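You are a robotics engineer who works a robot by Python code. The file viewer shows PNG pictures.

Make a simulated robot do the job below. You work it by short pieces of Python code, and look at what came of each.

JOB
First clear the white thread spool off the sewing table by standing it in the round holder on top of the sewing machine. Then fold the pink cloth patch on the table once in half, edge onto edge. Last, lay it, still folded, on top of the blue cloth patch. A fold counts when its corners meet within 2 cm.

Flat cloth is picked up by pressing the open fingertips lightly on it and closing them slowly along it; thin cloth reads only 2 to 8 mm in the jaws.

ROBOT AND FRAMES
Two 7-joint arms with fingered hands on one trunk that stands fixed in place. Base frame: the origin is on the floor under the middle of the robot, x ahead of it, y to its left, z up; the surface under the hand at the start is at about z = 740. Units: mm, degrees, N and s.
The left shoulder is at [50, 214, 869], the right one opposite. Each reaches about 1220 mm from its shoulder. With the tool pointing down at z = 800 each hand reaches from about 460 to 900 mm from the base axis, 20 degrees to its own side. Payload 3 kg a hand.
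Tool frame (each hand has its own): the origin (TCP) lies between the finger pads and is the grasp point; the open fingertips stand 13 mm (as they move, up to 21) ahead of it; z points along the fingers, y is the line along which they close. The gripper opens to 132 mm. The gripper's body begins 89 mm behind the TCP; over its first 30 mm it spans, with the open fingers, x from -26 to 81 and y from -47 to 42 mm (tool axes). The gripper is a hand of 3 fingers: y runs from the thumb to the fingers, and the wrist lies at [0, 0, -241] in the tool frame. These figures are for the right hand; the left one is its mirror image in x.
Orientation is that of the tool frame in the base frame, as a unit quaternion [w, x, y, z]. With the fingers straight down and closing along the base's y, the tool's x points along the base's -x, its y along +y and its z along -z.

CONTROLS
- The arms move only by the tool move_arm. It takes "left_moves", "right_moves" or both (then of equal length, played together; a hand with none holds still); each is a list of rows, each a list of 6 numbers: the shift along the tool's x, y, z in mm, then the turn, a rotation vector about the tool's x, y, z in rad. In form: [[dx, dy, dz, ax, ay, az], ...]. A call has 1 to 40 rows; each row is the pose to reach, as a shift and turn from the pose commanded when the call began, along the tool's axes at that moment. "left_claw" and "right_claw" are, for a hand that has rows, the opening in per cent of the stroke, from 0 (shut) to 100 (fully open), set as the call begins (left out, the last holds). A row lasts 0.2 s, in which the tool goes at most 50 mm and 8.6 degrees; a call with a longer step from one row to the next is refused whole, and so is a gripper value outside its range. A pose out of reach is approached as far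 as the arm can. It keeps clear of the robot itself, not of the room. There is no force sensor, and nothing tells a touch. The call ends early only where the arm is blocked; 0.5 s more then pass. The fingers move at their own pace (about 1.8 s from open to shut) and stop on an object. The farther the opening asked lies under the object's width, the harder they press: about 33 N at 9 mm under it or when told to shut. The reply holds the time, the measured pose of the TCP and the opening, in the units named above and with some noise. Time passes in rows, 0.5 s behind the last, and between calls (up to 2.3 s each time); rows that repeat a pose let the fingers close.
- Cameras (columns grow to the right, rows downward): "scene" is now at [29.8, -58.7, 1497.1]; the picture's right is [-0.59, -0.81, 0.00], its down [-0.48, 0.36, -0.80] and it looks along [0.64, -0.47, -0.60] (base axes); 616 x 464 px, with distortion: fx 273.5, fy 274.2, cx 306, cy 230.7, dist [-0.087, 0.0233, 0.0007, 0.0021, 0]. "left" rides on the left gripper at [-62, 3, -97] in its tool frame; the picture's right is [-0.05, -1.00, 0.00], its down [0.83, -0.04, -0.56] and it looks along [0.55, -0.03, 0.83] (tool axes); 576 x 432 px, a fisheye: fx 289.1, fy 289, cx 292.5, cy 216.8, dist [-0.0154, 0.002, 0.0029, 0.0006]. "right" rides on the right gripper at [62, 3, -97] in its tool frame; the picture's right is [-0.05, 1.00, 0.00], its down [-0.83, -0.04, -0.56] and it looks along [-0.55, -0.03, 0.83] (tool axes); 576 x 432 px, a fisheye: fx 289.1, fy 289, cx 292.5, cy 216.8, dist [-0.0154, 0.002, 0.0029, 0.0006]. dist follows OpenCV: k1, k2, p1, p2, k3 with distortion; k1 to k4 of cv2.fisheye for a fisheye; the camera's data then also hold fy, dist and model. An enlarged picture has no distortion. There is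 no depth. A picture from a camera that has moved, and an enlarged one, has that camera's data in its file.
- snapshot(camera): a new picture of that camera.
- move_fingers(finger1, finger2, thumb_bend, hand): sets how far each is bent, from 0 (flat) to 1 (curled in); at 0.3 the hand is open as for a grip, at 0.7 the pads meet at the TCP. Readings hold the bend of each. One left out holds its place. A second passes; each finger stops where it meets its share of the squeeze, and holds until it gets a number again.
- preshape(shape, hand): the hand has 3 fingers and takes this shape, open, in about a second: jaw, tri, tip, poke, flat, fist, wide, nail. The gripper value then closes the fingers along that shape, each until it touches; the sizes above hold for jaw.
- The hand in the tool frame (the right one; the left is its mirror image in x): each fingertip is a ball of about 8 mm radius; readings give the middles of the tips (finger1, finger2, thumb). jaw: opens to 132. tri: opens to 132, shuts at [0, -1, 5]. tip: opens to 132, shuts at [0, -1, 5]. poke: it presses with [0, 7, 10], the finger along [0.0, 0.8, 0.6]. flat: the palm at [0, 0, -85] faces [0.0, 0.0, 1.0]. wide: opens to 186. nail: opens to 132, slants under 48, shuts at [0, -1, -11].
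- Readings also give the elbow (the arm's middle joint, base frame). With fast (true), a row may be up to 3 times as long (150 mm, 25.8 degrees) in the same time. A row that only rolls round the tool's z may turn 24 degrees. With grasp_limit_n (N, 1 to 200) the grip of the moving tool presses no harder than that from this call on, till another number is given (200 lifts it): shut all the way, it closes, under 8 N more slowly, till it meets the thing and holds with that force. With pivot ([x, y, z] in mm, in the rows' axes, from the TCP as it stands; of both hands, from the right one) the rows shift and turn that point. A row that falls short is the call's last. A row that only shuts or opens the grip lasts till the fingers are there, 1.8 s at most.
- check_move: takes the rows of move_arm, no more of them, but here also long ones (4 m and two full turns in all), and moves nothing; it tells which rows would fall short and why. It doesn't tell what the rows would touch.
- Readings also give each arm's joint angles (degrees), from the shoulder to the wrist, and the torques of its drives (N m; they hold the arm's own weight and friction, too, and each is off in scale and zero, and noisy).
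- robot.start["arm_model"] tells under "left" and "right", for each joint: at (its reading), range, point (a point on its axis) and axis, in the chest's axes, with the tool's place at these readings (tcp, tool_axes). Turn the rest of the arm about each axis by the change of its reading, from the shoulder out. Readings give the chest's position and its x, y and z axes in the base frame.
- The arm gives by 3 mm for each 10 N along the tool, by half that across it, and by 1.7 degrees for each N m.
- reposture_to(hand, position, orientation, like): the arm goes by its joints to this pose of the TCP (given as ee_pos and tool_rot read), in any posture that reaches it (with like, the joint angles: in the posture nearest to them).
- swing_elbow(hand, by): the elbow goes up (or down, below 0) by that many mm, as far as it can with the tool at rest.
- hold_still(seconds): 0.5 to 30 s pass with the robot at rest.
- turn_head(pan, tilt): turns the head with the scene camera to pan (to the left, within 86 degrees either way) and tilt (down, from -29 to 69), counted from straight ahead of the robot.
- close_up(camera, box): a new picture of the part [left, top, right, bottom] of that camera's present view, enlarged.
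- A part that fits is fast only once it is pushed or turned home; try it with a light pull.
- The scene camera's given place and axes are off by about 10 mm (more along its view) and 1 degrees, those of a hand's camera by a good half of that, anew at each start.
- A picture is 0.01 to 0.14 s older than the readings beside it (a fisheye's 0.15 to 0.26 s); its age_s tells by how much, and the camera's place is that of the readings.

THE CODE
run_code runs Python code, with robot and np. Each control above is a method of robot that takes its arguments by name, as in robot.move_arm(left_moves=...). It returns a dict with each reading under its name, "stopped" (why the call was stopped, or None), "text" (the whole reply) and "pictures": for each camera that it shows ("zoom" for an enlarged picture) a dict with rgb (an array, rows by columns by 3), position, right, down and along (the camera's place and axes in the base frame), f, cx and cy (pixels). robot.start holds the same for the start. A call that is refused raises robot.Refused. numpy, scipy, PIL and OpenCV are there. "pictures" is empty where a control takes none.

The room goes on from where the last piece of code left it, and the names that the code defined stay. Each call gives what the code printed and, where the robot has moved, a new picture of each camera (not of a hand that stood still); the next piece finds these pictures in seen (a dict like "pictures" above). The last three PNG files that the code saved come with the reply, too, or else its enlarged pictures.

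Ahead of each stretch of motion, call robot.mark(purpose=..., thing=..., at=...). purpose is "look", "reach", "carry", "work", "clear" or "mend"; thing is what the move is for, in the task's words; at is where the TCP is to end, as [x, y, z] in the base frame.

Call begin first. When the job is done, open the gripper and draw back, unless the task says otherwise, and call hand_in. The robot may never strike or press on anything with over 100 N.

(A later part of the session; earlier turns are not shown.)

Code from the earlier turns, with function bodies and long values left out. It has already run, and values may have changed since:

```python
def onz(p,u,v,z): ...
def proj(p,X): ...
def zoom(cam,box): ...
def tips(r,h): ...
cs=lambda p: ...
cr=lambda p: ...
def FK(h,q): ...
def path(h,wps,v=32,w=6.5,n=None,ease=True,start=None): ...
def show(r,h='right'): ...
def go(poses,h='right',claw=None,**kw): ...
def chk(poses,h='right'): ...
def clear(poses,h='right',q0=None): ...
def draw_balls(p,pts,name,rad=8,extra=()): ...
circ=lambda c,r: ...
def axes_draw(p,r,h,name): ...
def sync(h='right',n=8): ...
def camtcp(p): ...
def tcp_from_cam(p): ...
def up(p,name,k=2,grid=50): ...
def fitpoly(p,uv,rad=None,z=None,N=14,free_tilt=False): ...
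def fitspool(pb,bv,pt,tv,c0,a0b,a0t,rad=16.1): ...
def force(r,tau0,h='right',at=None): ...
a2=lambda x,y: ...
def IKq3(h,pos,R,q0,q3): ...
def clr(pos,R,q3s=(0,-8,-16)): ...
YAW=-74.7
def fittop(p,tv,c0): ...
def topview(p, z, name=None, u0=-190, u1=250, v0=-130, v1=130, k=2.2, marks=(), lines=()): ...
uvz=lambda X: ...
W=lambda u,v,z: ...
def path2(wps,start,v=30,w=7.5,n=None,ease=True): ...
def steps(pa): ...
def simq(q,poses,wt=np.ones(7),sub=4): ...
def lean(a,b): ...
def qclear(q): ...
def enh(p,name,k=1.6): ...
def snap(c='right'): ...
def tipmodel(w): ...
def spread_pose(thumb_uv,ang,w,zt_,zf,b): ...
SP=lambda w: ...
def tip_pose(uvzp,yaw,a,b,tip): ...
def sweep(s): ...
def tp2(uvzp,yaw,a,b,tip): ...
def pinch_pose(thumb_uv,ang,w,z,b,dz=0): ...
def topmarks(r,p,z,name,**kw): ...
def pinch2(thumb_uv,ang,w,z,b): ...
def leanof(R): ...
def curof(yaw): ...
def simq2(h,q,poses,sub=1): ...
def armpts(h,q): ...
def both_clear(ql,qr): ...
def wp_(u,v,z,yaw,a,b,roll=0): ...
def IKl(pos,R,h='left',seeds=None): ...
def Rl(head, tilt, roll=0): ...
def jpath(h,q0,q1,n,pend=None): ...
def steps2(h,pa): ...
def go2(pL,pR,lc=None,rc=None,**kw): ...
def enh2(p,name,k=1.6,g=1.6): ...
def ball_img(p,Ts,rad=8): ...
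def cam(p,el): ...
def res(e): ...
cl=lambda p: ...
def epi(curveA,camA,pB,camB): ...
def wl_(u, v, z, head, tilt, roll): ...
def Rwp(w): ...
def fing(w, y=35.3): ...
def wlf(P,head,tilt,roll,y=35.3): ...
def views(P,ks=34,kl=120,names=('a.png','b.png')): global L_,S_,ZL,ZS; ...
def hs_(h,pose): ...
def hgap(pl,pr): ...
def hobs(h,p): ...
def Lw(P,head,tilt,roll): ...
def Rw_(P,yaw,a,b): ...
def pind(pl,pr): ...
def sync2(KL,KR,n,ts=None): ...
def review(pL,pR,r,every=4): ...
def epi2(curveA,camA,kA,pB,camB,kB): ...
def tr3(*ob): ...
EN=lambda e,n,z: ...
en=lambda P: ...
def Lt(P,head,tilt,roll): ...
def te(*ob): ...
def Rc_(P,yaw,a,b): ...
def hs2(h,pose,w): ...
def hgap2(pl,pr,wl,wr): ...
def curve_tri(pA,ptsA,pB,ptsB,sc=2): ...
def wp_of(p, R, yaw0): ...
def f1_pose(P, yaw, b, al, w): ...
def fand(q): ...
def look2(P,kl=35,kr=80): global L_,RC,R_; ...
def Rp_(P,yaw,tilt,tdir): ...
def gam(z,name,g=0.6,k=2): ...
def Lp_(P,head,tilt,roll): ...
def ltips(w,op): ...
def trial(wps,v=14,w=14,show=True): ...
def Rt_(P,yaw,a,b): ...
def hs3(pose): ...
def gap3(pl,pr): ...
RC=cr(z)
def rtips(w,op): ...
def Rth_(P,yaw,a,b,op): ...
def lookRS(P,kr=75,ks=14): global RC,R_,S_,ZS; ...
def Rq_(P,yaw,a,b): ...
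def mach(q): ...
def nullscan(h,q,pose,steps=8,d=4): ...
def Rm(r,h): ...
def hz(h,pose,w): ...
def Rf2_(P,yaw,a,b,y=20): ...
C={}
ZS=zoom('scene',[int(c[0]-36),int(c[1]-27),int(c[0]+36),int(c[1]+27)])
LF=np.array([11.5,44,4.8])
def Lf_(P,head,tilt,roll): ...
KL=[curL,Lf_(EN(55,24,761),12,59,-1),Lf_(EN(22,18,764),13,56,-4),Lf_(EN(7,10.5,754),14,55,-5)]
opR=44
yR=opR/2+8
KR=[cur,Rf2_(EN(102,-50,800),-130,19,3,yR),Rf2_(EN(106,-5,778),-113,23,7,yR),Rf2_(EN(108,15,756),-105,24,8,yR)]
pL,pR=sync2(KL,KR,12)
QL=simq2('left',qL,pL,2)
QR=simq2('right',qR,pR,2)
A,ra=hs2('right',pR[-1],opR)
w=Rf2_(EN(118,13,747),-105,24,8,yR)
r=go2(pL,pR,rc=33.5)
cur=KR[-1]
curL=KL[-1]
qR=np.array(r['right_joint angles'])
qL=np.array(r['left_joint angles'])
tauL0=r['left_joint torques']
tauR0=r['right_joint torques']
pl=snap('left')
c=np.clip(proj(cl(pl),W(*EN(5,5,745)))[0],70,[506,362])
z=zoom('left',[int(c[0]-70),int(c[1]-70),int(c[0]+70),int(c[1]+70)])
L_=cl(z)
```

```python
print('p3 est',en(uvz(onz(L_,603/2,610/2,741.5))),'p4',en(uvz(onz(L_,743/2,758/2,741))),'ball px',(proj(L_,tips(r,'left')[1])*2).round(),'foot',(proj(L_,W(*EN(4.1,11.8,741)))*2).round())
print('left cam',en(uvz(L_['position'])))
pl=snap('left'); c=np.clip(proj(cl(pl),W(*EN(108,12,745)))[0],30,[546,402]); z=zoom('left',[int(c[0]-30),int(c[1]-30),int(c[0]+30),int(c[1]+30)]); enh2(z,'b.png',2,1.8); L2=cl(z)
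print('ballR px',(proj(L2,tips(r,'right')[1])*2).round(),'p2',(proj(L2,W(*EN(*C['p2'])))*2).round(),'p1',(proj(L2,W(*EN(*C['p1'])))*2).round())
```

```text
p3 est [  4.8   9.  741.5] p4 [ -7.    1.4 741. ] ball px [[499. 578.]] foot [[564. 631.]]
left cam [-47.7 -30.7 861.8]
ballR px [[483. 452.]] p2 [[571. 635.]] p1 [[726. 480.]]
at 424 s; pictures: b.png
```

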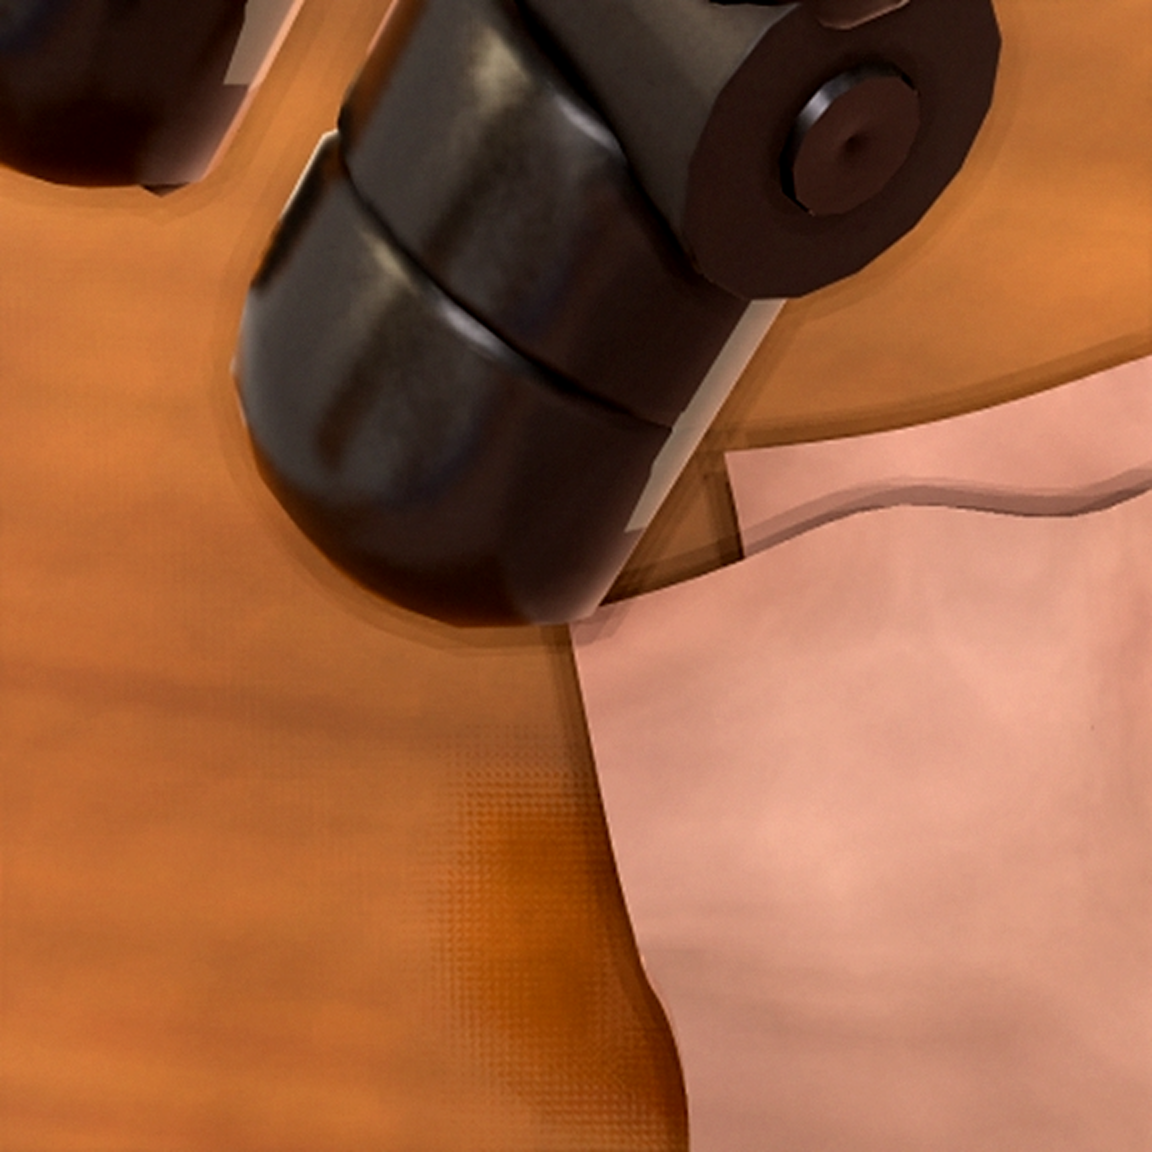

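```python
KL=[curL,Lf_(EN(8.6,8.3,750.0),14,55,-5)]; KR=[cur,Rf2_(EN(108.2,16.5,748.0),-105,24,8,yR)]
pL,pR=sync2(KL,KR,4)
robot.mark(purpose='work',thing='smooth the top layer of the pink cloth patch',at=[float(x) for x in KR[-1][0]])
r=go2(pL,pR); cur=KR[-1]; curL=KL[-1]; qR=np.array(r['right_joint angles']); qL=np.array(r['left_joint angles'])
for h in ('left','right'): print({k:en(uvz(v)).tolist() for k,v in zip(('f1','f2','th'),tips(r,h))})
print(force(r,tauL0,'left')[0].round(1),force(r,tauR0,'right')[0].round(1))
def lookL2():
    global L_,L2
    pl=snap('left'); c=np.clip(proj(cl(pl),W(*EN(3,5,745)))[0],50,[526,382]); z=zoom('left',[int(c[0]-50),int(c[1]-50),int(c[0]+50),int(c[1]+50)]); gam(z,'b.png',0.7,1.5); L_=cl(z)
    c=np.clip(proj(cl(pl),W(*EN(110,12,745)))[0],30,[546,402]); z=zoom('left',[int(c[0]-30),int(c[1]-30),int(c[0]+30),int(c[1]+30)]); gam(z,'c.png',0.7,1.5); L2=cl(z)
lookL2()
```

```text
left t 425.2 uvz [ -0.6 -57.1 758.8] cmd [  0.5 -59.2 759. ] w 20.6 bend [0.48, 0.48, 0.94] tips [[-11.5, 43.2, 5.3], [11.5, 44.0, 4.3], [0.0, 10.8, -3.4]] 
  q [-30.0, 26.1, -0.1, 11.7, 81.0, 8.3, -13.8] tau [-0.32, -26.33, -0.07, -2.66, 0.45, -0.22, -0.02]
right t 425.2 uvz [ 53.7  56.2 762.2] cmd [ 54.6  56.  760.4] w 44.1 bend [0.57, 0.57, 0.57] tips [[12.0, 29.9, 4.3], [-12.2, 30.3, 5.3], [0.7, -30.5, 3.9]] 
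  q [-4.5, 26.3, 12.5, 5.6, 3.6, 17.7, 82.6] tau [-0.75, -14.47, -1.31, 2.61, 0.12, 1.72, 0.1]
{'f1': [21.4, 5.3, 768.1], 'f2': [8.2, 10.8, 750.0], 'th': [0.1, -22.4, 761.5]}
{'f1': [125.4, 28.7, 760.8], 'f2': [107.5, 16.8, 749.6], 'th': [81.9, 72.1, 761.7]}
[-1.7  1.8  1.9] [ 0.5 -0.6  3.2]
at 425 s; pictures: scene, right, b.png, c.png
```

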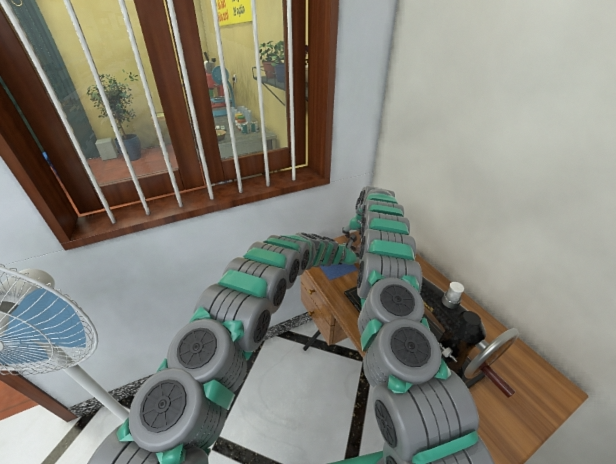

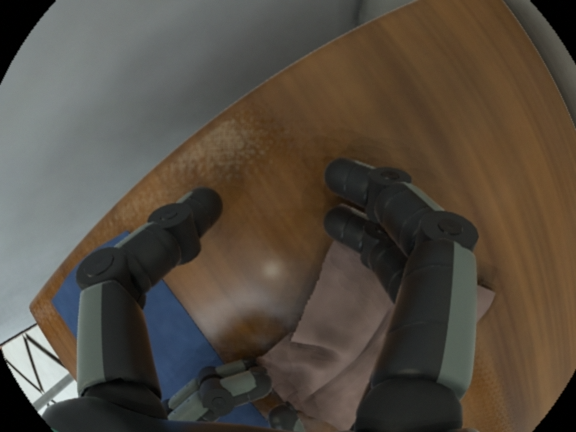

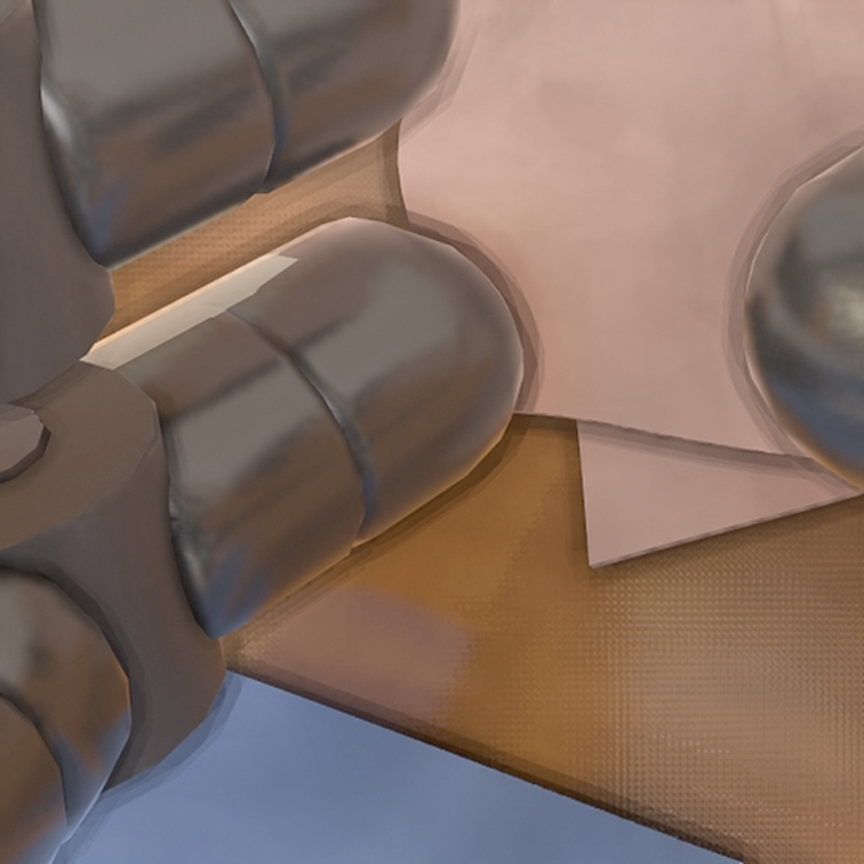

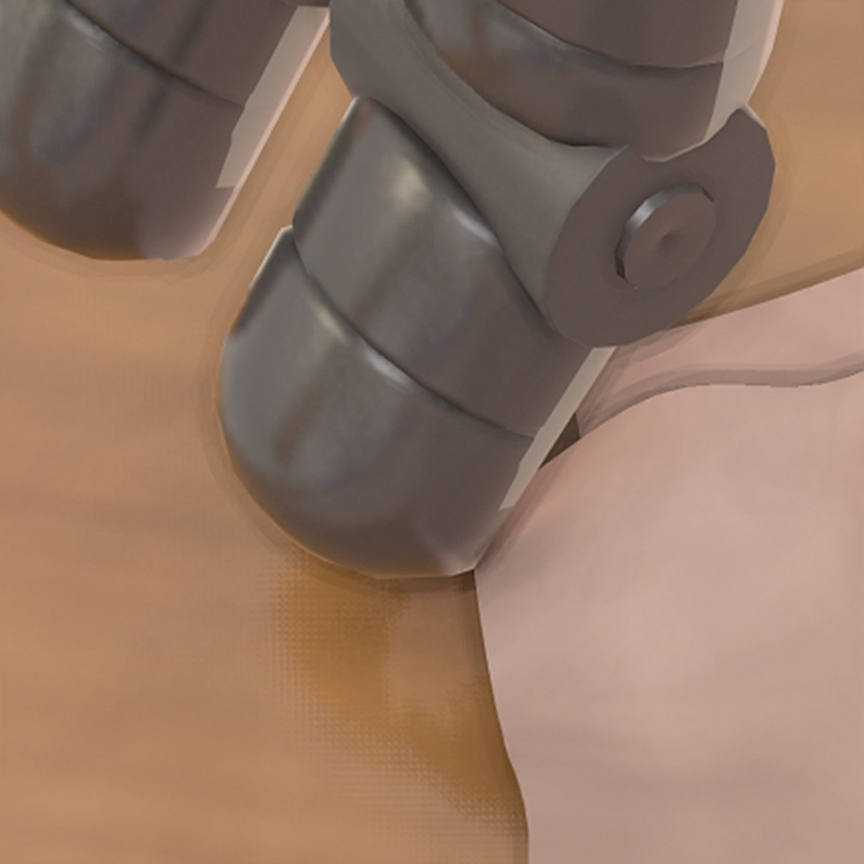

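```python
KL=[curL,Lf_(EN(7.5,7.2,747.6),14,55,-5),Lf_(EN(3,6.5,747.6),14,55,-5),Lf_(EN(-2.5,5.5,747.6),14,55,-5)]
KR=[cur,Rf2_(EN(108.6,16.5,748.2),-105,24,8,yR),Rf2_(EN(113,16,748.2),-105,24,8,yR),Rf2_(EN(117.5,15,748.2),-105,24,8,yR)]
pL,pR=sync2(KL,KR,8,[0,1.2,2.1,3])
r=go2(pL,pR); cur=KR[-1]; curL=KL[-1]; qR=np.array(r['right_joint angles']); qL=np.array(r['left_joint angles'])
for h in ('left','right'): print({k:en(uvz(v)).tolist() for k,v in zip(('f1','f2','th'),tips(r,h))})
print(force(r,tauL0,'left')[0].round(1),force(r,tauR0,'right')[0].round(1),mach(qR))
lookL2(); pl=snap('left'); c=np.clip(proj(cl(pl),W(*EN(55,-30,745)))[0],130,[446,302]); z=zoom('left',[int(c[0]-130),int(c[1]-130),int(c[0]+130),int(c[1]+130)]); enh2(z,'a.png',2,1.8); L3=cl(z)
```

```text
left t 427.3 uvz [ -9.5 -65.5 755.4] cmd [ -8.3 -66.5 756.6] w 20.6 bend [0.48, 0.45, 0.88] tips [[-11.5, 43.2, 5.3], [12.2, 48.4, 3.3], [0.0, 10.8, -3.4]] 
  q [-31.6, 25.5, 1.2, 12.9, 86.6, 8.3, -21.5] tau [1.2, -13.4, 0.51, 4.7, 0.19, -0.98, 0.19]
right t 427.3 uvz [ 60.8  58.3 761.1] cmd [ 63.7  58.6 760.6] w 42.4 bend [0.57, 0.59, 0.57] tips [[12.0, 29.9, 4.3], [-12.0, 27.4, 5.1], [0.7, -30.5, 3.9]] 
  q [-4.0, 27.1, 12.3, 4.4, 4.6, 18.8, 82.4] tau [1.59, -7.17, 1.57, 4.72, -0.43, 0.98, -0.04]
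{'f1': [9.7, 1.4, 765.0], 'f2': [-3.5, 11.5, 747.3], 'th': [-11.6, -26.2, 758.2]}
{'f1': [132.7, 27.6, 759.5], 'f2': [113.1, 17.9, 749.1], 'th': [89.2, 71.0, 760.5]}
[-1.9  2.   6.3] [-1.3  2.1  6.6] (118, 201)
at 427 s; pictures: scene, right, left, b.png, c.png, a.png
```

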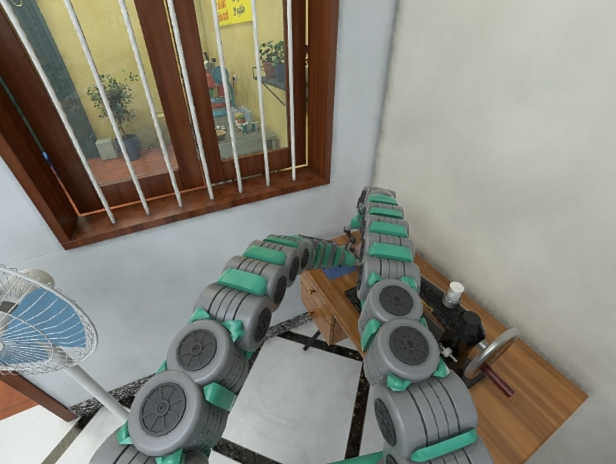

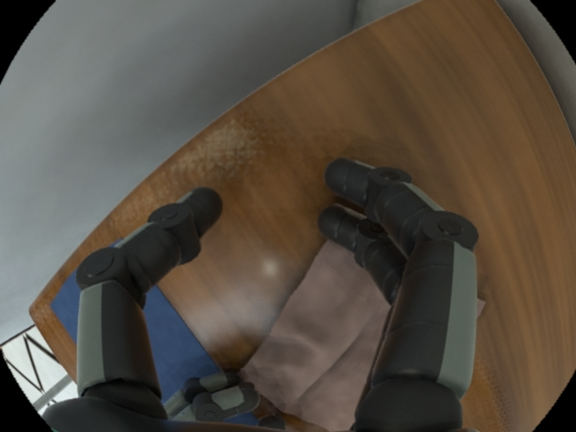

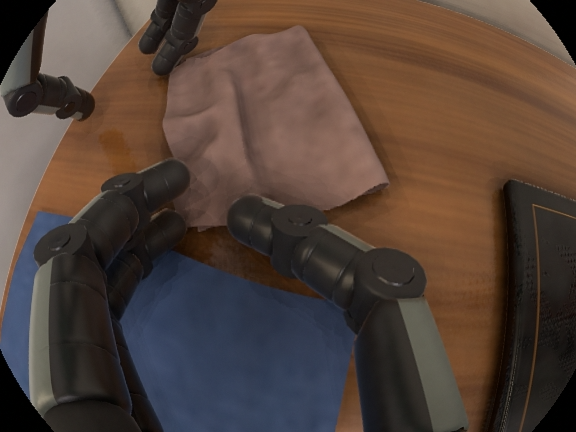

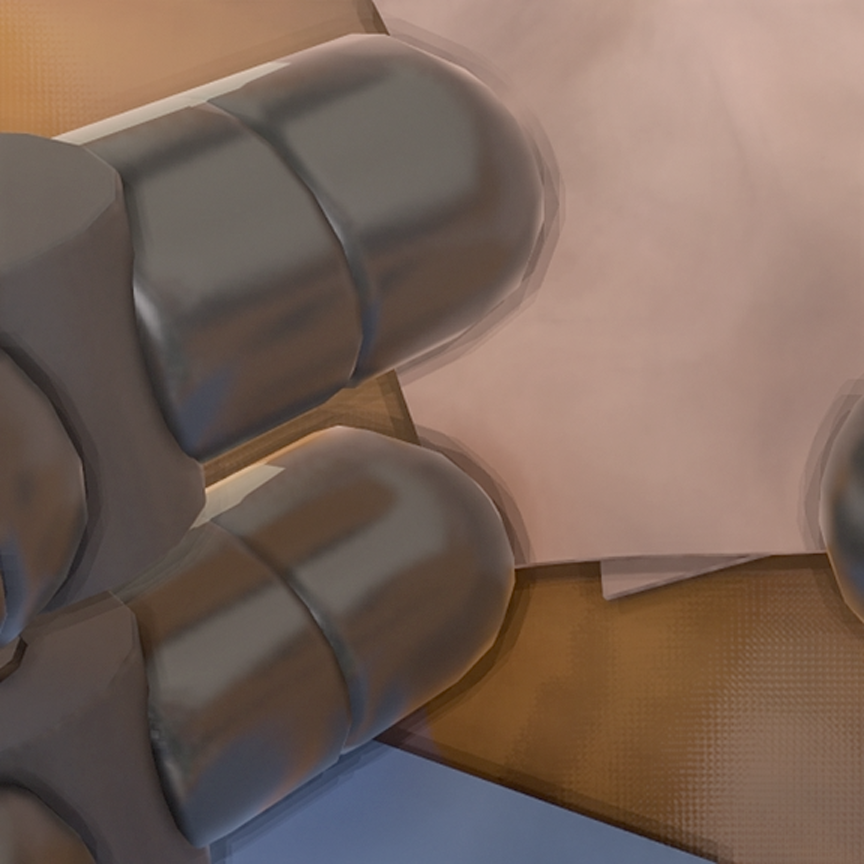

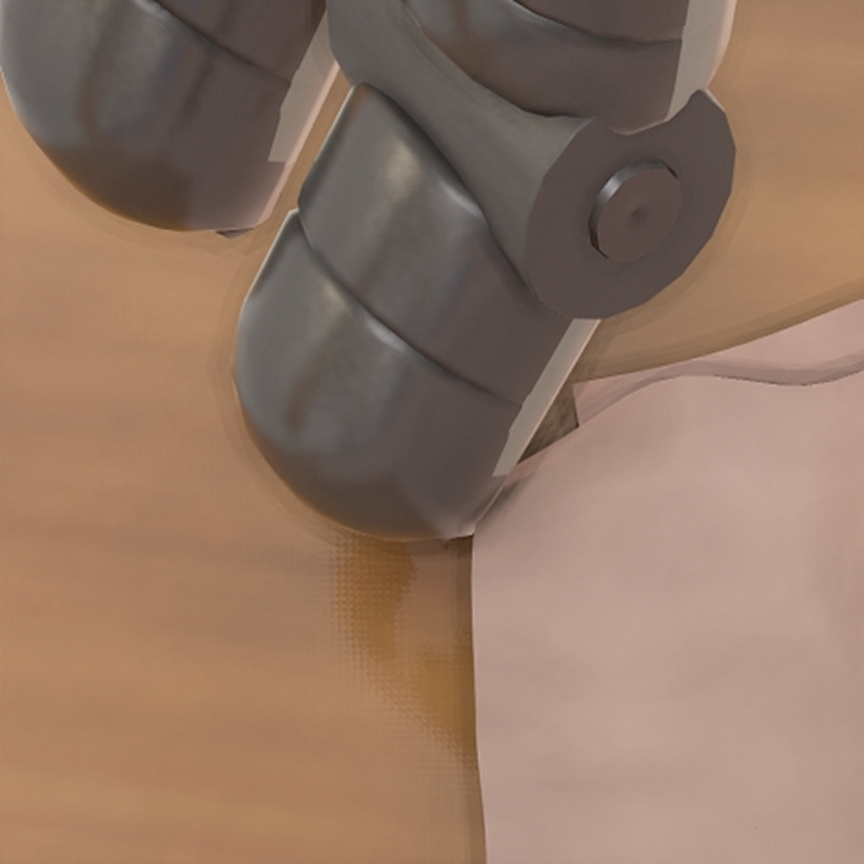

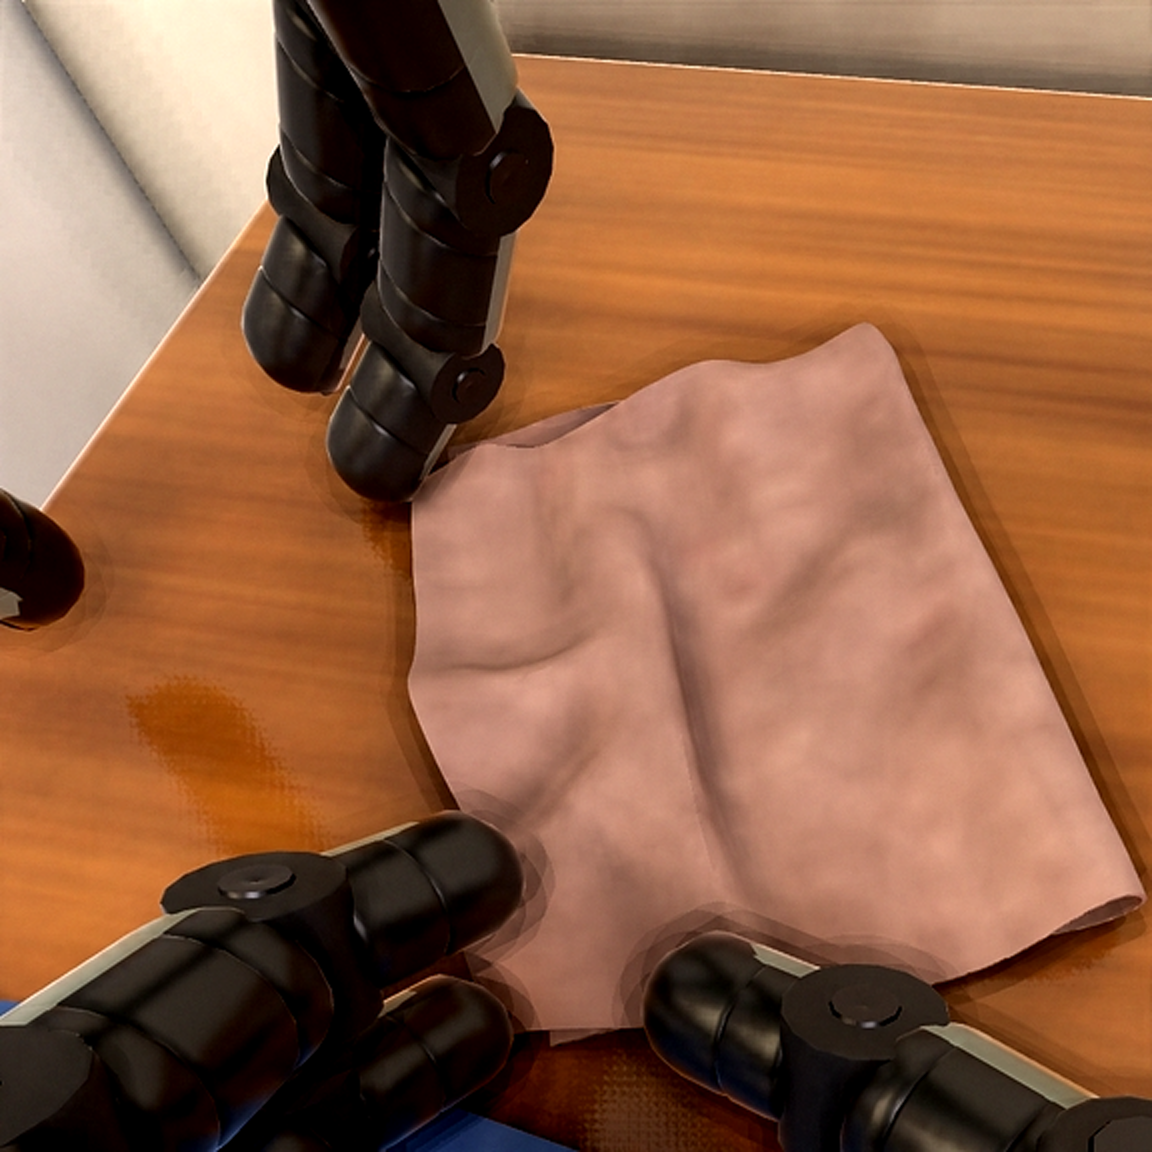

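```python
f=1.5
print('p4',en(uvz(onz(L_,605/f,600/f,741))),'p3~',en(uvz(onz(L_,465/f,570/f,741.5))))
print('p1',[en(uvz(onz(L2,572/f,384/f,z))).tolist() for z in (742,744)],'p2~',[en(uvz(onz(L2,472/f,492/f,z))).tolist() for z in (741,743)])
print('arch',[en(uvz(onz(L3,410/2,690/2,z))).tolist() for z in (745,750,755)])
pr=snap('right'); R_=cr(pr); c=np.clip(proj(R_,W(*EN(60,5,745)))[0],100,[476,332]); z=zoom('right',[int(c[0]-100),int(c[1]-100),int(c[0]+100),int(c[1]+100)]); enh2(z,'c.png',2,2.0); RC=cr(z)
for z in (745,750,755): print((proj(RC,onz(L3,410/2,690/2,z))*2).round())
```

```text
p4 [ -7.1  -0.1 741. ] p3~ [ -3.4   7.9 741.5]
p1 [[123.2, 7.1, 742.0], [120.1, 6.3, 744.0]] p2~ [[115.7, 14.9, 741.0], [112.7, 14.0, 743.0]]
arch [[60.3, 15.4, 745.0], [55.2, 13.2, 750.0], [50.1, 10.9, 755.0]]
[[497. 411.]]
[[482. 482.]]
[[465. 557.]]
at 427 s; pictures: c.png
```

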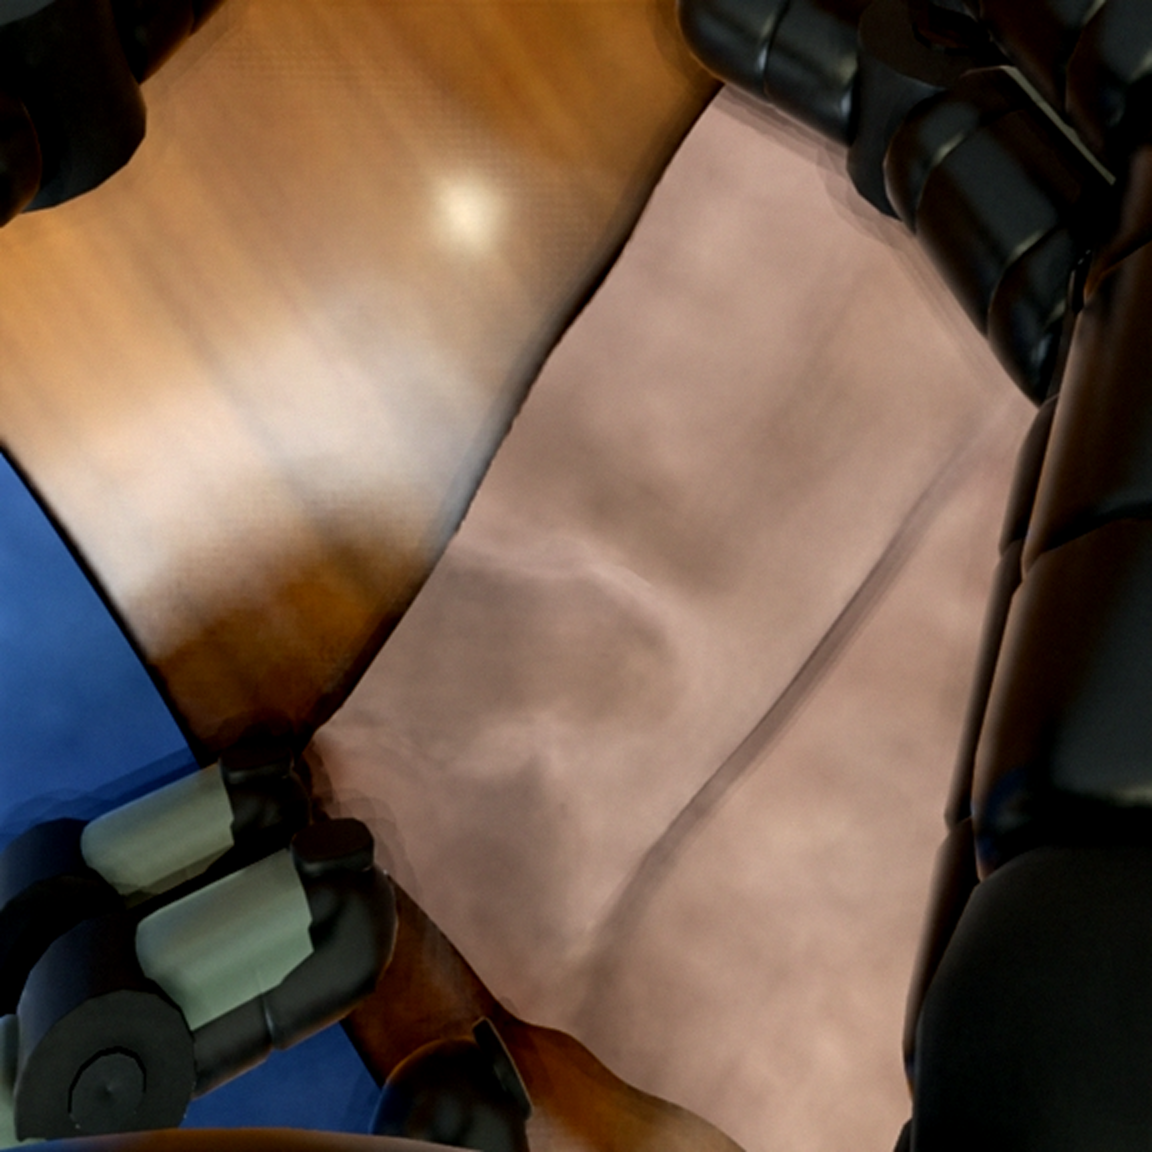

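```python
KL=[curL,Lf_(EN(-5.5,5,748.2),14,55,-5),Lf_(EN(-6,5.5,756),14,55,-5),Lf_(EN(-10,8,785),14,54,-4)]
KR=[cur,Rf2_(EN(120.5,13.5,749.0),-105,24,8,yR),Rf2_(EN(119.5,14,757),-105,24,8,yR),Rf2_(EN(112,-5,790),-100,22,7,yR)]
pL,pR=sync2(KL,KR,10,[0,1.3,2.2,3.4])
print(steps2('left',pL),steps2('right',pR)); QR=simq2('right',qR,pR,2); print([mach(q)[0] for q in QR])
robot.mark(purpose='clear',thing='top corners of the pink cloth patch',at=[float(x) for x in KR[-1][0]])
r=go2(pL,pR); cur=KR[-1]; curL=KL[-1]; qR=np.array(r['right_joint angles']); qL=np.array(r['left_joint angles'])
pl=snap('left'); c=np.clip(proj(cl(pl),W(*EN(50,-30,745)))[0],125,[451,307]); z=zoom('left',[int(c[0]-125),int(c[1]-125),int(c[0]+125),int(c[1]+125)]); enh2(z,'b.png',2,1.8); L_=cl(z)
pr=snap('right'); R_=cr(pr); c=np.clip(proj(R_,W(*EN(60,-20,745)))[0],130,[446,302]); z=zoom('right',[int(c[0]-130),int(c[1]-130),int(c[0]+130),int(c[1]+130)]); enh2(z,'c.png',2,2.0); RC=cr(z)
```

```text
(np.float64(10.315115417600444), np.float64(0.5623803755729468)) (np.float64(13.897376670154433), np.float64(2.1528922947931477))
[116, 115, 114, 114, 116, 119, 124, 134, 144, 149]
left t 430.0 uvz [-17.9 -66.6 793.7] cmd [-15.6 -67.2 794.6] w 21.1 bend [0.48, 0.44, 0.73] tips [[-11.5, 43.2, 5.3], [11.6, 51.3, 0.4], [0.0, 10.8, -3.4]] 
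  q [-29.3, 23.9, -0.4, 13.6, 80.9, 8.3, -13.2] tau [0.09, -27.59, 0.13, -4.02, 0.41, 0.04, -0.04]
right t 430.0 uvz [ 64.9  37.3 801.5] cmd [ 65.4  37.  801. ] w 43.8 bend [0.57, 0.56, 0.57] tips [[12.0, 29.9, 4.3], [-11.7, 30.6, 5.9], [0.7, -30.5, 3.9]] 
  q [-2.8, 25.2, 12.1, 5.3, 1.8, 20.1, 77.4] tau [-0.65, -20.85, -1.61, -3.43, 0.28, -0.35, 0.02]
at 430 s; pictures: scene, right, left, b.png, c.png
```

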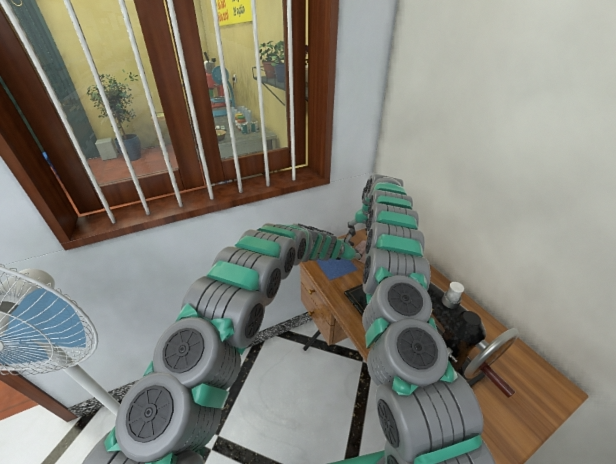

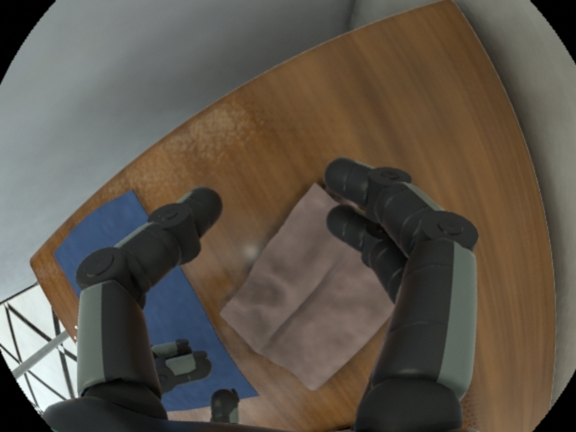

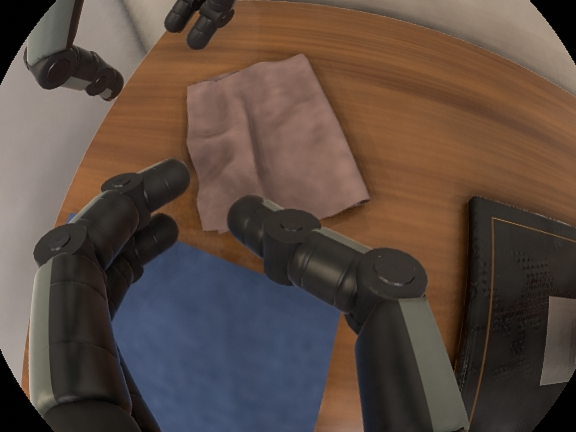

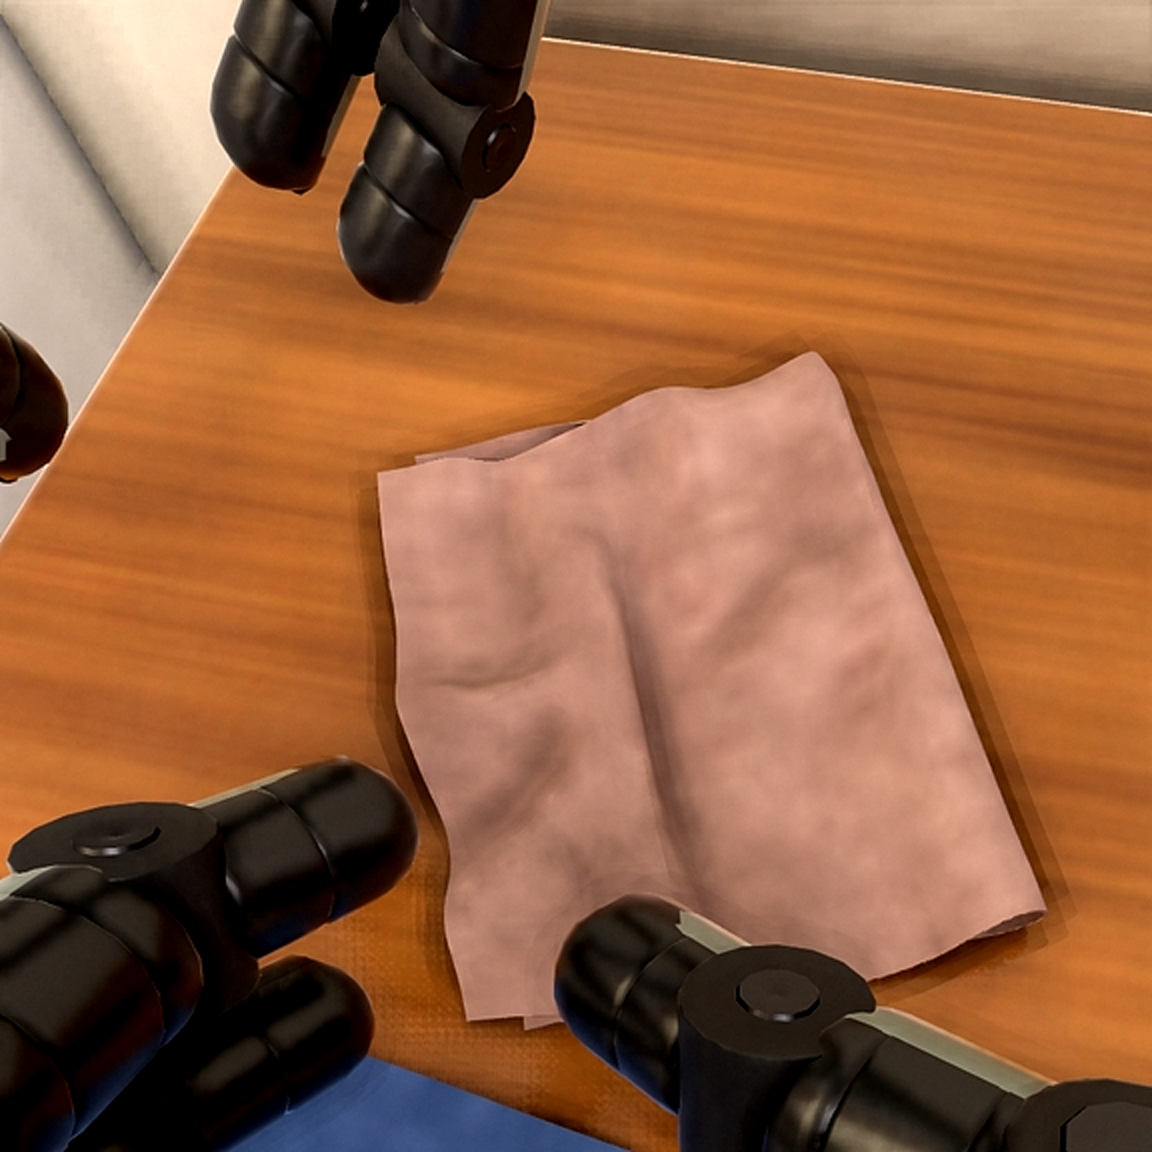

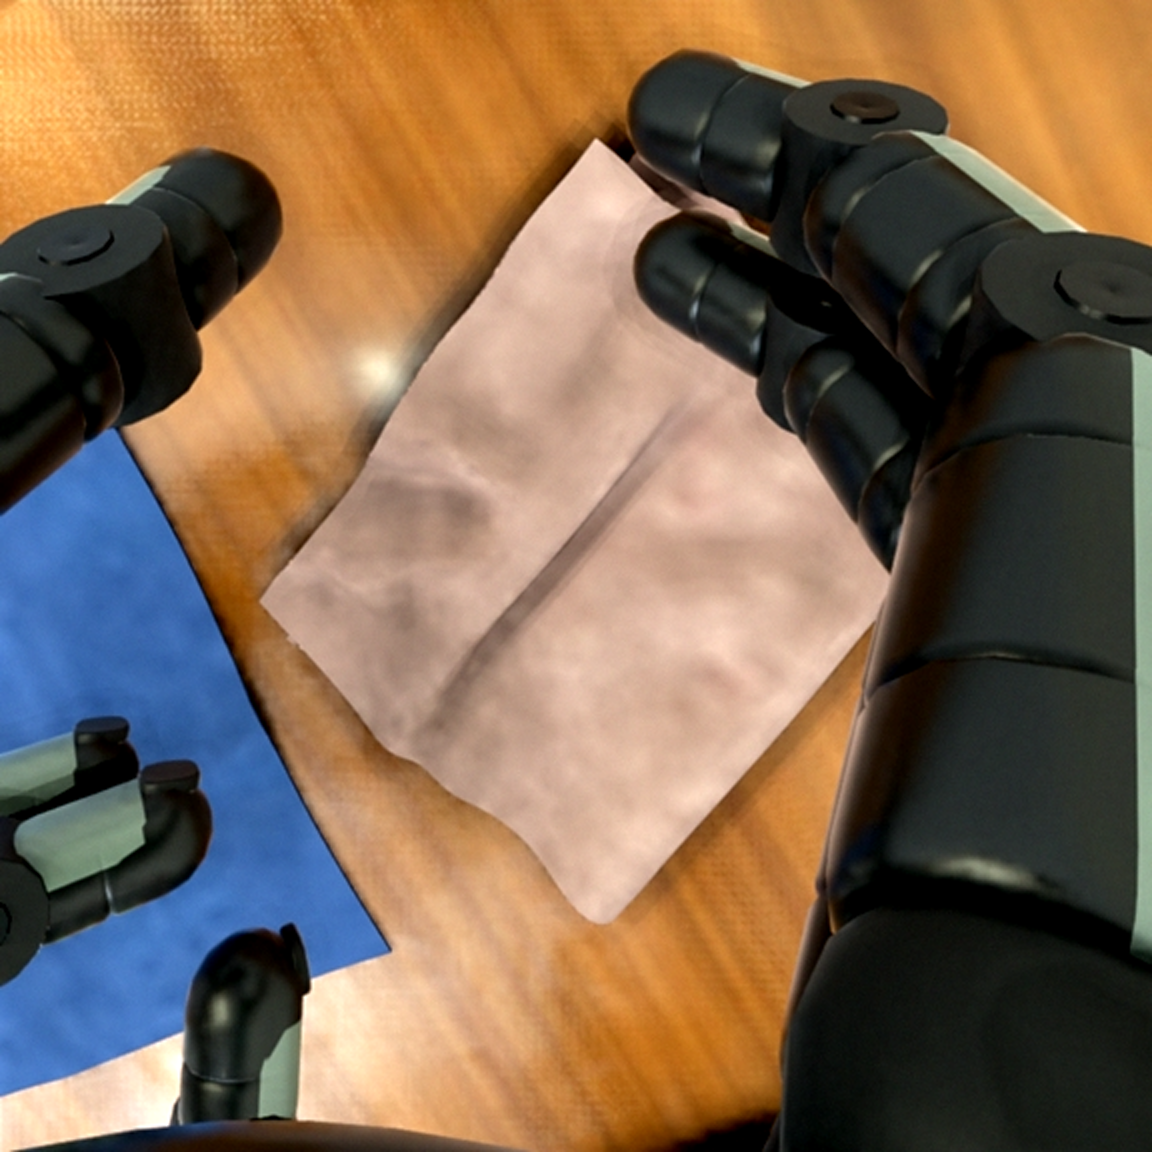

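```python
C={}
for nm,a_,b_ in (('p1',(633,150),(416,455)),('p2',(596,138),(377,473)),('p3',(260,599),(466,1020)),('p4',(288,638),(525,1030)),('cnear',(606,922),(1044,911))):
    C[nm],rs=te((RC,a_[0]/2,a_[1]/2),(L_,b_[0]/2,b_[1]/2)); print(nm,C[nm],rs,en(uvz(onz(RC,a_[0]/2,a_[1]/2,742))))
print(np.linalg.norm(C['p1']-C['p2']),np.linalg.norm(C['p3']-C['p4']))
for u,v in ((650,875),(760,757),(872,627)): print('crease',[en(uvz(onz(RC,u/2,v/2,z))).tolist() for z in (743,747)])
for u,v in ((1000,800),(930,600),(865,440),(838,380)): print('creaseL',[en(uvz(onz(L_,u/2,v/2,z))).tolist() for z in (743,747)])
print('blue',uvz(onz(RC,390/2,951/2,741)).round(1))
```

```text
p1 [117.9   7.8 747.6] [1.1, 1.1] [117.4   8.5 742. ]
p2 [115.3  15.1 747.5] [0.2, 0.2] [114.9  15.  742. ]
p3 [ -2.2  10.6 739.8] [0.7, 0.7] [ -0.3  10.1 742. ]
p4 [ -5.9   1.  739.4] [0.8, 0.8] [ -3.7   0.6 742. ]
cnear [ -7.8 -86.3 748.9] [0.2, 0.2] [-13.2 -90.5 742. ]
7.749838707999028 10.296115772464875
crease [[2.7, -89.4, 743.0], [5.5, -86.8, 747.0]]
crease [[38.8, -88.2, 743.0], [40.8, -85.6, 747.0]]
crease [[74.5, -85.6, 743.0], [75.7, -83.1, 747.0]]
creaseL [[16.9, -87.7, 743.0], [14.9, -86.3, 747.0]]
creaseL [[62.8, -87.4, 743.0], [59.5, -85.9, 747.0]]
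creaseL [[106.4, -85.2, 743.0], [101.9, -83.8, 747.0]]
creaseL [[124.6, -83.8, 743.0], [119.7, -82.4, 747.0]]
blue [ -35.8 -104.3  741. ]
at 430 s; pictures: none, as the robot has not moved
```

```python
ANG=25.4-90   # fingers toward -n
def wp_from(pose,yaw): return wp_of(pose[0],pose[1],yaw)
for b in (0,5,10,-5,-10,-15):
    th=EN(57,-62,0)[:2]; p=spread_pose(th,ANG,28,748.3,748.3,b); w=wp_from(p,YAW+ANG)
    wu=(w[0]+[0,0,35],)+w[1:]
    pa=path2([wu,w],cur,v=25,w=7.5); Q=simq2('right',qR,pa,2)
    print(b,np.round(w[1:],1),rtips(w,28),[mach(q)[0] for q in Q],mach(Q[-1]),Q[-1].round(), np.linalg.norm(FK('right',Q[-1])[0]-w[0]).round(1))
```

```text
0 [-139.3    2.2 -139.3    0. ] [[69.0, -107.0, 748.3], [45.0, -107.0, 748.9], [57.0, -62.0, 748.3]] [149, 150, 149, 145, 139, 130, 118, 105, 96, 92] (92, 183) [ -6.  30.  15.  -2.  -2.  33. 114.] 0.0
5 [-139.1    6.1  165.8    0. ] [[69.1, -107.0, 748.3], [45.2, -107.0, 751.0], [57.0, -62.0, 748.3]] [148, 146, 140, 127, 108, 87, 79, 52, 66, 47] (47, 118) [ 17.  33.  -0.  -7.  -0.  38. 122.] 1.7
10 [-138.9   11.1  156.8    0. ] [[69.2, -107.0, 748.3], [45.7, -106.9, 753.1], [57.0, -62.0, 748.3]] [148, 143, 131, 110, 82, 84, 7, 293, 120, 176, 7] (7, 165) [ 17.  40.   1. -19.   8.  49. 119.] 80.5
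-5 [-139.4    5.7  -78.     0. ] [[68.9, -107.0, 749.8], [45.0, -107.0, 748.3], [57.0, -62.0, 748.3]] [150, 153, 155, 156, 155, 153, 149, 138, 128, 123] (123, 207) [-11.  28.  18.   2.  -9.  28. 115.] 0.0
-10 [-139.7   10.8  -71.7    0. ] [[68.6, -107.0, 751.9], [44.8, -107.0, 748.3], [57.0, -62.0, 748.3]] [151, 155, 159, 163, 165, 166, 165, 155, 143, 139] (139, 224) [-14.  26.  19.   5. -16.  25. 119.] 0.0
-15 [-140.    16.   -69.7    0. ] [[67.9, -106.9, 753.9], [44.6, -106.9, 748.3], [57.0, -62.0, 748.3]] [151, 157, 163, 167, 171, 172, 163, 152, 145, 142] (142, 237) [-17.  24.  20.   7. -25.  22. 125.] 0.0
at 430 s; pictures: none, as the robot has not moved
```

```python
th=EN(57,-60,0)[:2]
def gp(zt,zf,w=28,b=-6): 
    p=spread_pose(th,ANG,w,zt,zf,b); return wp_of(p[0],p[1],YAW+ANG)
wg=gp(747.9,748.6); up=lambda w,d:(w[0]+[0,0,d],)+w[1:]
KR=[cur,Rc_(EN(80,-40,800),-118,12,7),up(wg,32),up(wg,16)]
KL=[curL,wl_(-90,-68,830,12,52,-2),wl_(-180,-80,860,14,45,0),wl_(-260,-110,880,20,35,1)]
pL,pR=sync2(KL,KR,13)
print(steps2('left',pL),steps2('right',pR))
QL=simq2('left',qL,pL,2); QR=simq2('right',qR,pR,2)
print([hgap2(a,b,40,44)[0] for a,b in zip(pL,pR)],[mach(q)[0] for q in QR],[fand(q) for q in QL])
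for i in (3,6,9,12): print(both_clear(QL[i],QR[i]),np.linalg.norm(FK('left',QL[i])[0]-pL[i][0]).round(1))
print([hz('right',p,36)[0] for p in pR]); print(rtips(wg,28))
```

```text
(np.float64(26.126196260539864), np.float64(3.2875265394266386)) (np.float64(18.260612373422035), np.float64(8.137721244601874))
[52, 52, 62, 79, 99, 126, 144, 160, 178, 198, 218, 234, 241] [151, 157, 161, 164, 166, 163, 155, 147, 144, 142, 139, 137, 136] [243, 243, 243, 242, 242, 240, 238, 237, 237, 237, 237, 239, 239]
L [-28, 21, 2, 17, 81, 9, -18] mach 199 spool 426 umax -218 vmax -98 zmin 935 | R [-6, 24, 15, 6, -6, 22, 92] mach 165 spool 215 umax 52 vmax -64 zmin 980 | LR 275 0.0
L [-23, 18, 1, 20, 77, 10, -16] mach 258 spool 444 umax -279 vmax -104 zmin 971 | R [-10, 26, 17, 3, -11, 28, 112] mach 156 spool 217 umax 50 vmax -74 zmin 974 | LR 281 0.0
L [-17, 15, -4, 22, 72, 10, -4] mach 295 spool 455 umax -330 vmax -123 zmin 1006 | R [-11, 27, 17, 2, -11, 29, 117] mach 142 spool 215 umax 49 vmax -74 zmin 958 | LR 273 0.0
L [-13, 12, -9, 24, 70, 10, 7] mach 314 spool 457 umax -358 vmax -146 zmin 1029 | R [-11, 27, 17, 2, -11, 29, 117] mach 137 spool 213 umax 49 vmax -74 zmin 949 | LR 270 0.0
[np.float64(782.4), np.float64(784.2), np.float64(785.5), np.float64(786.3), np.float64(786.7), np.float64(784.1), np.float64(779.1), np.float64(771.7), np.float64(766.8), np.float64(762.3), np.float64(758.2), np.float64(754.9), np.float64(753.5)]
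[[68.8, -105.0, 750.5], [44.9, -105.0, 748.6], [57.0, -60.0, 747.9]]
at 430 s; pictures: none, as the robot has not moved
```

```python
robot.mark(purpose='reach',thing='folded pink cloth patch',at=[float(x) for x in wg[0]])
r=go2(pL,pR,lc=35,rc=22); cur=KR[-1]; curL=KL[-1]; qR=np.array(r['right_joint angles']); qL=np.array(r['left_joint angles']); PL=(curL[0],Rwp(curL))
tauR0=r['right_joint torques']; print(both_clear(qL,qR),fand(qL))
print({k:en(uvz(v)).tolist() for k,v in zip(('f1','f2','th'),tips(r,'right'))})
look2(EN(50,-50,745),70,170)
c=proj(cs(seen['scene']),W(*EN(20,-35,750)))[0]; ZS=zoom('scene',[int(c[0]-48),int(c[1]-36),int(c[0]+48),int(c[1]+36)]); enh2(ZS,'a.png',2); S_=cs(ZS)
```

```text
left t 433.1 uvz [-260.9 -108.9  877.9] cmd [-260. -110.  880.] w 47.1 bend [0.56, 0.56, 0.56] tips [[-12.0, 31.7, 4.6], [11.8, 31.3, 4.1], [0.1, -32.3, 4.1]] 
  q [-14.4, 12.4, -7.9, 24.0, 68.4, 9.9, 6.9] tau [0.79, -21.73, 2.6, -3.21, 0.32, -0.11, -0.02]
right t 433.1 uvz [ 70.8 -76.8 769.5] cmd [ 71.4 -77.5 769.3] w 29.1 bend [0.61, 0.61, 0.61] tips [[12.2, 21.8, 5.3], [-11.8, 22.0, 5.1], [-0.7, -23.6, 4.9]] 
  q [-9.7, 26.8, 16.5, 2.4, -11.2, 28.3, 116.9] tau [-0.95, -20.63, -1.36, -4.68, -0.35, 0.04, 0.05]
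L [-14, 12, -8, 24, 68, 10, 7] mach 314 spool 457 umax -359 vmax -146 zmin 1026 | R [-10, 27, 16, 2, -11, 28, 117] mach 138 spool 211 umax 51 vmax -74 zmin 950 | LR 276 240
{'f1': [68.9, -103.8, 766.9], 'f2': [45.0, -104.1, 764.7], 'th': [56.0, -58.6, 763.0]}
at 433 s; pictures: scene, right, left, b.png, c.png, a.png
```

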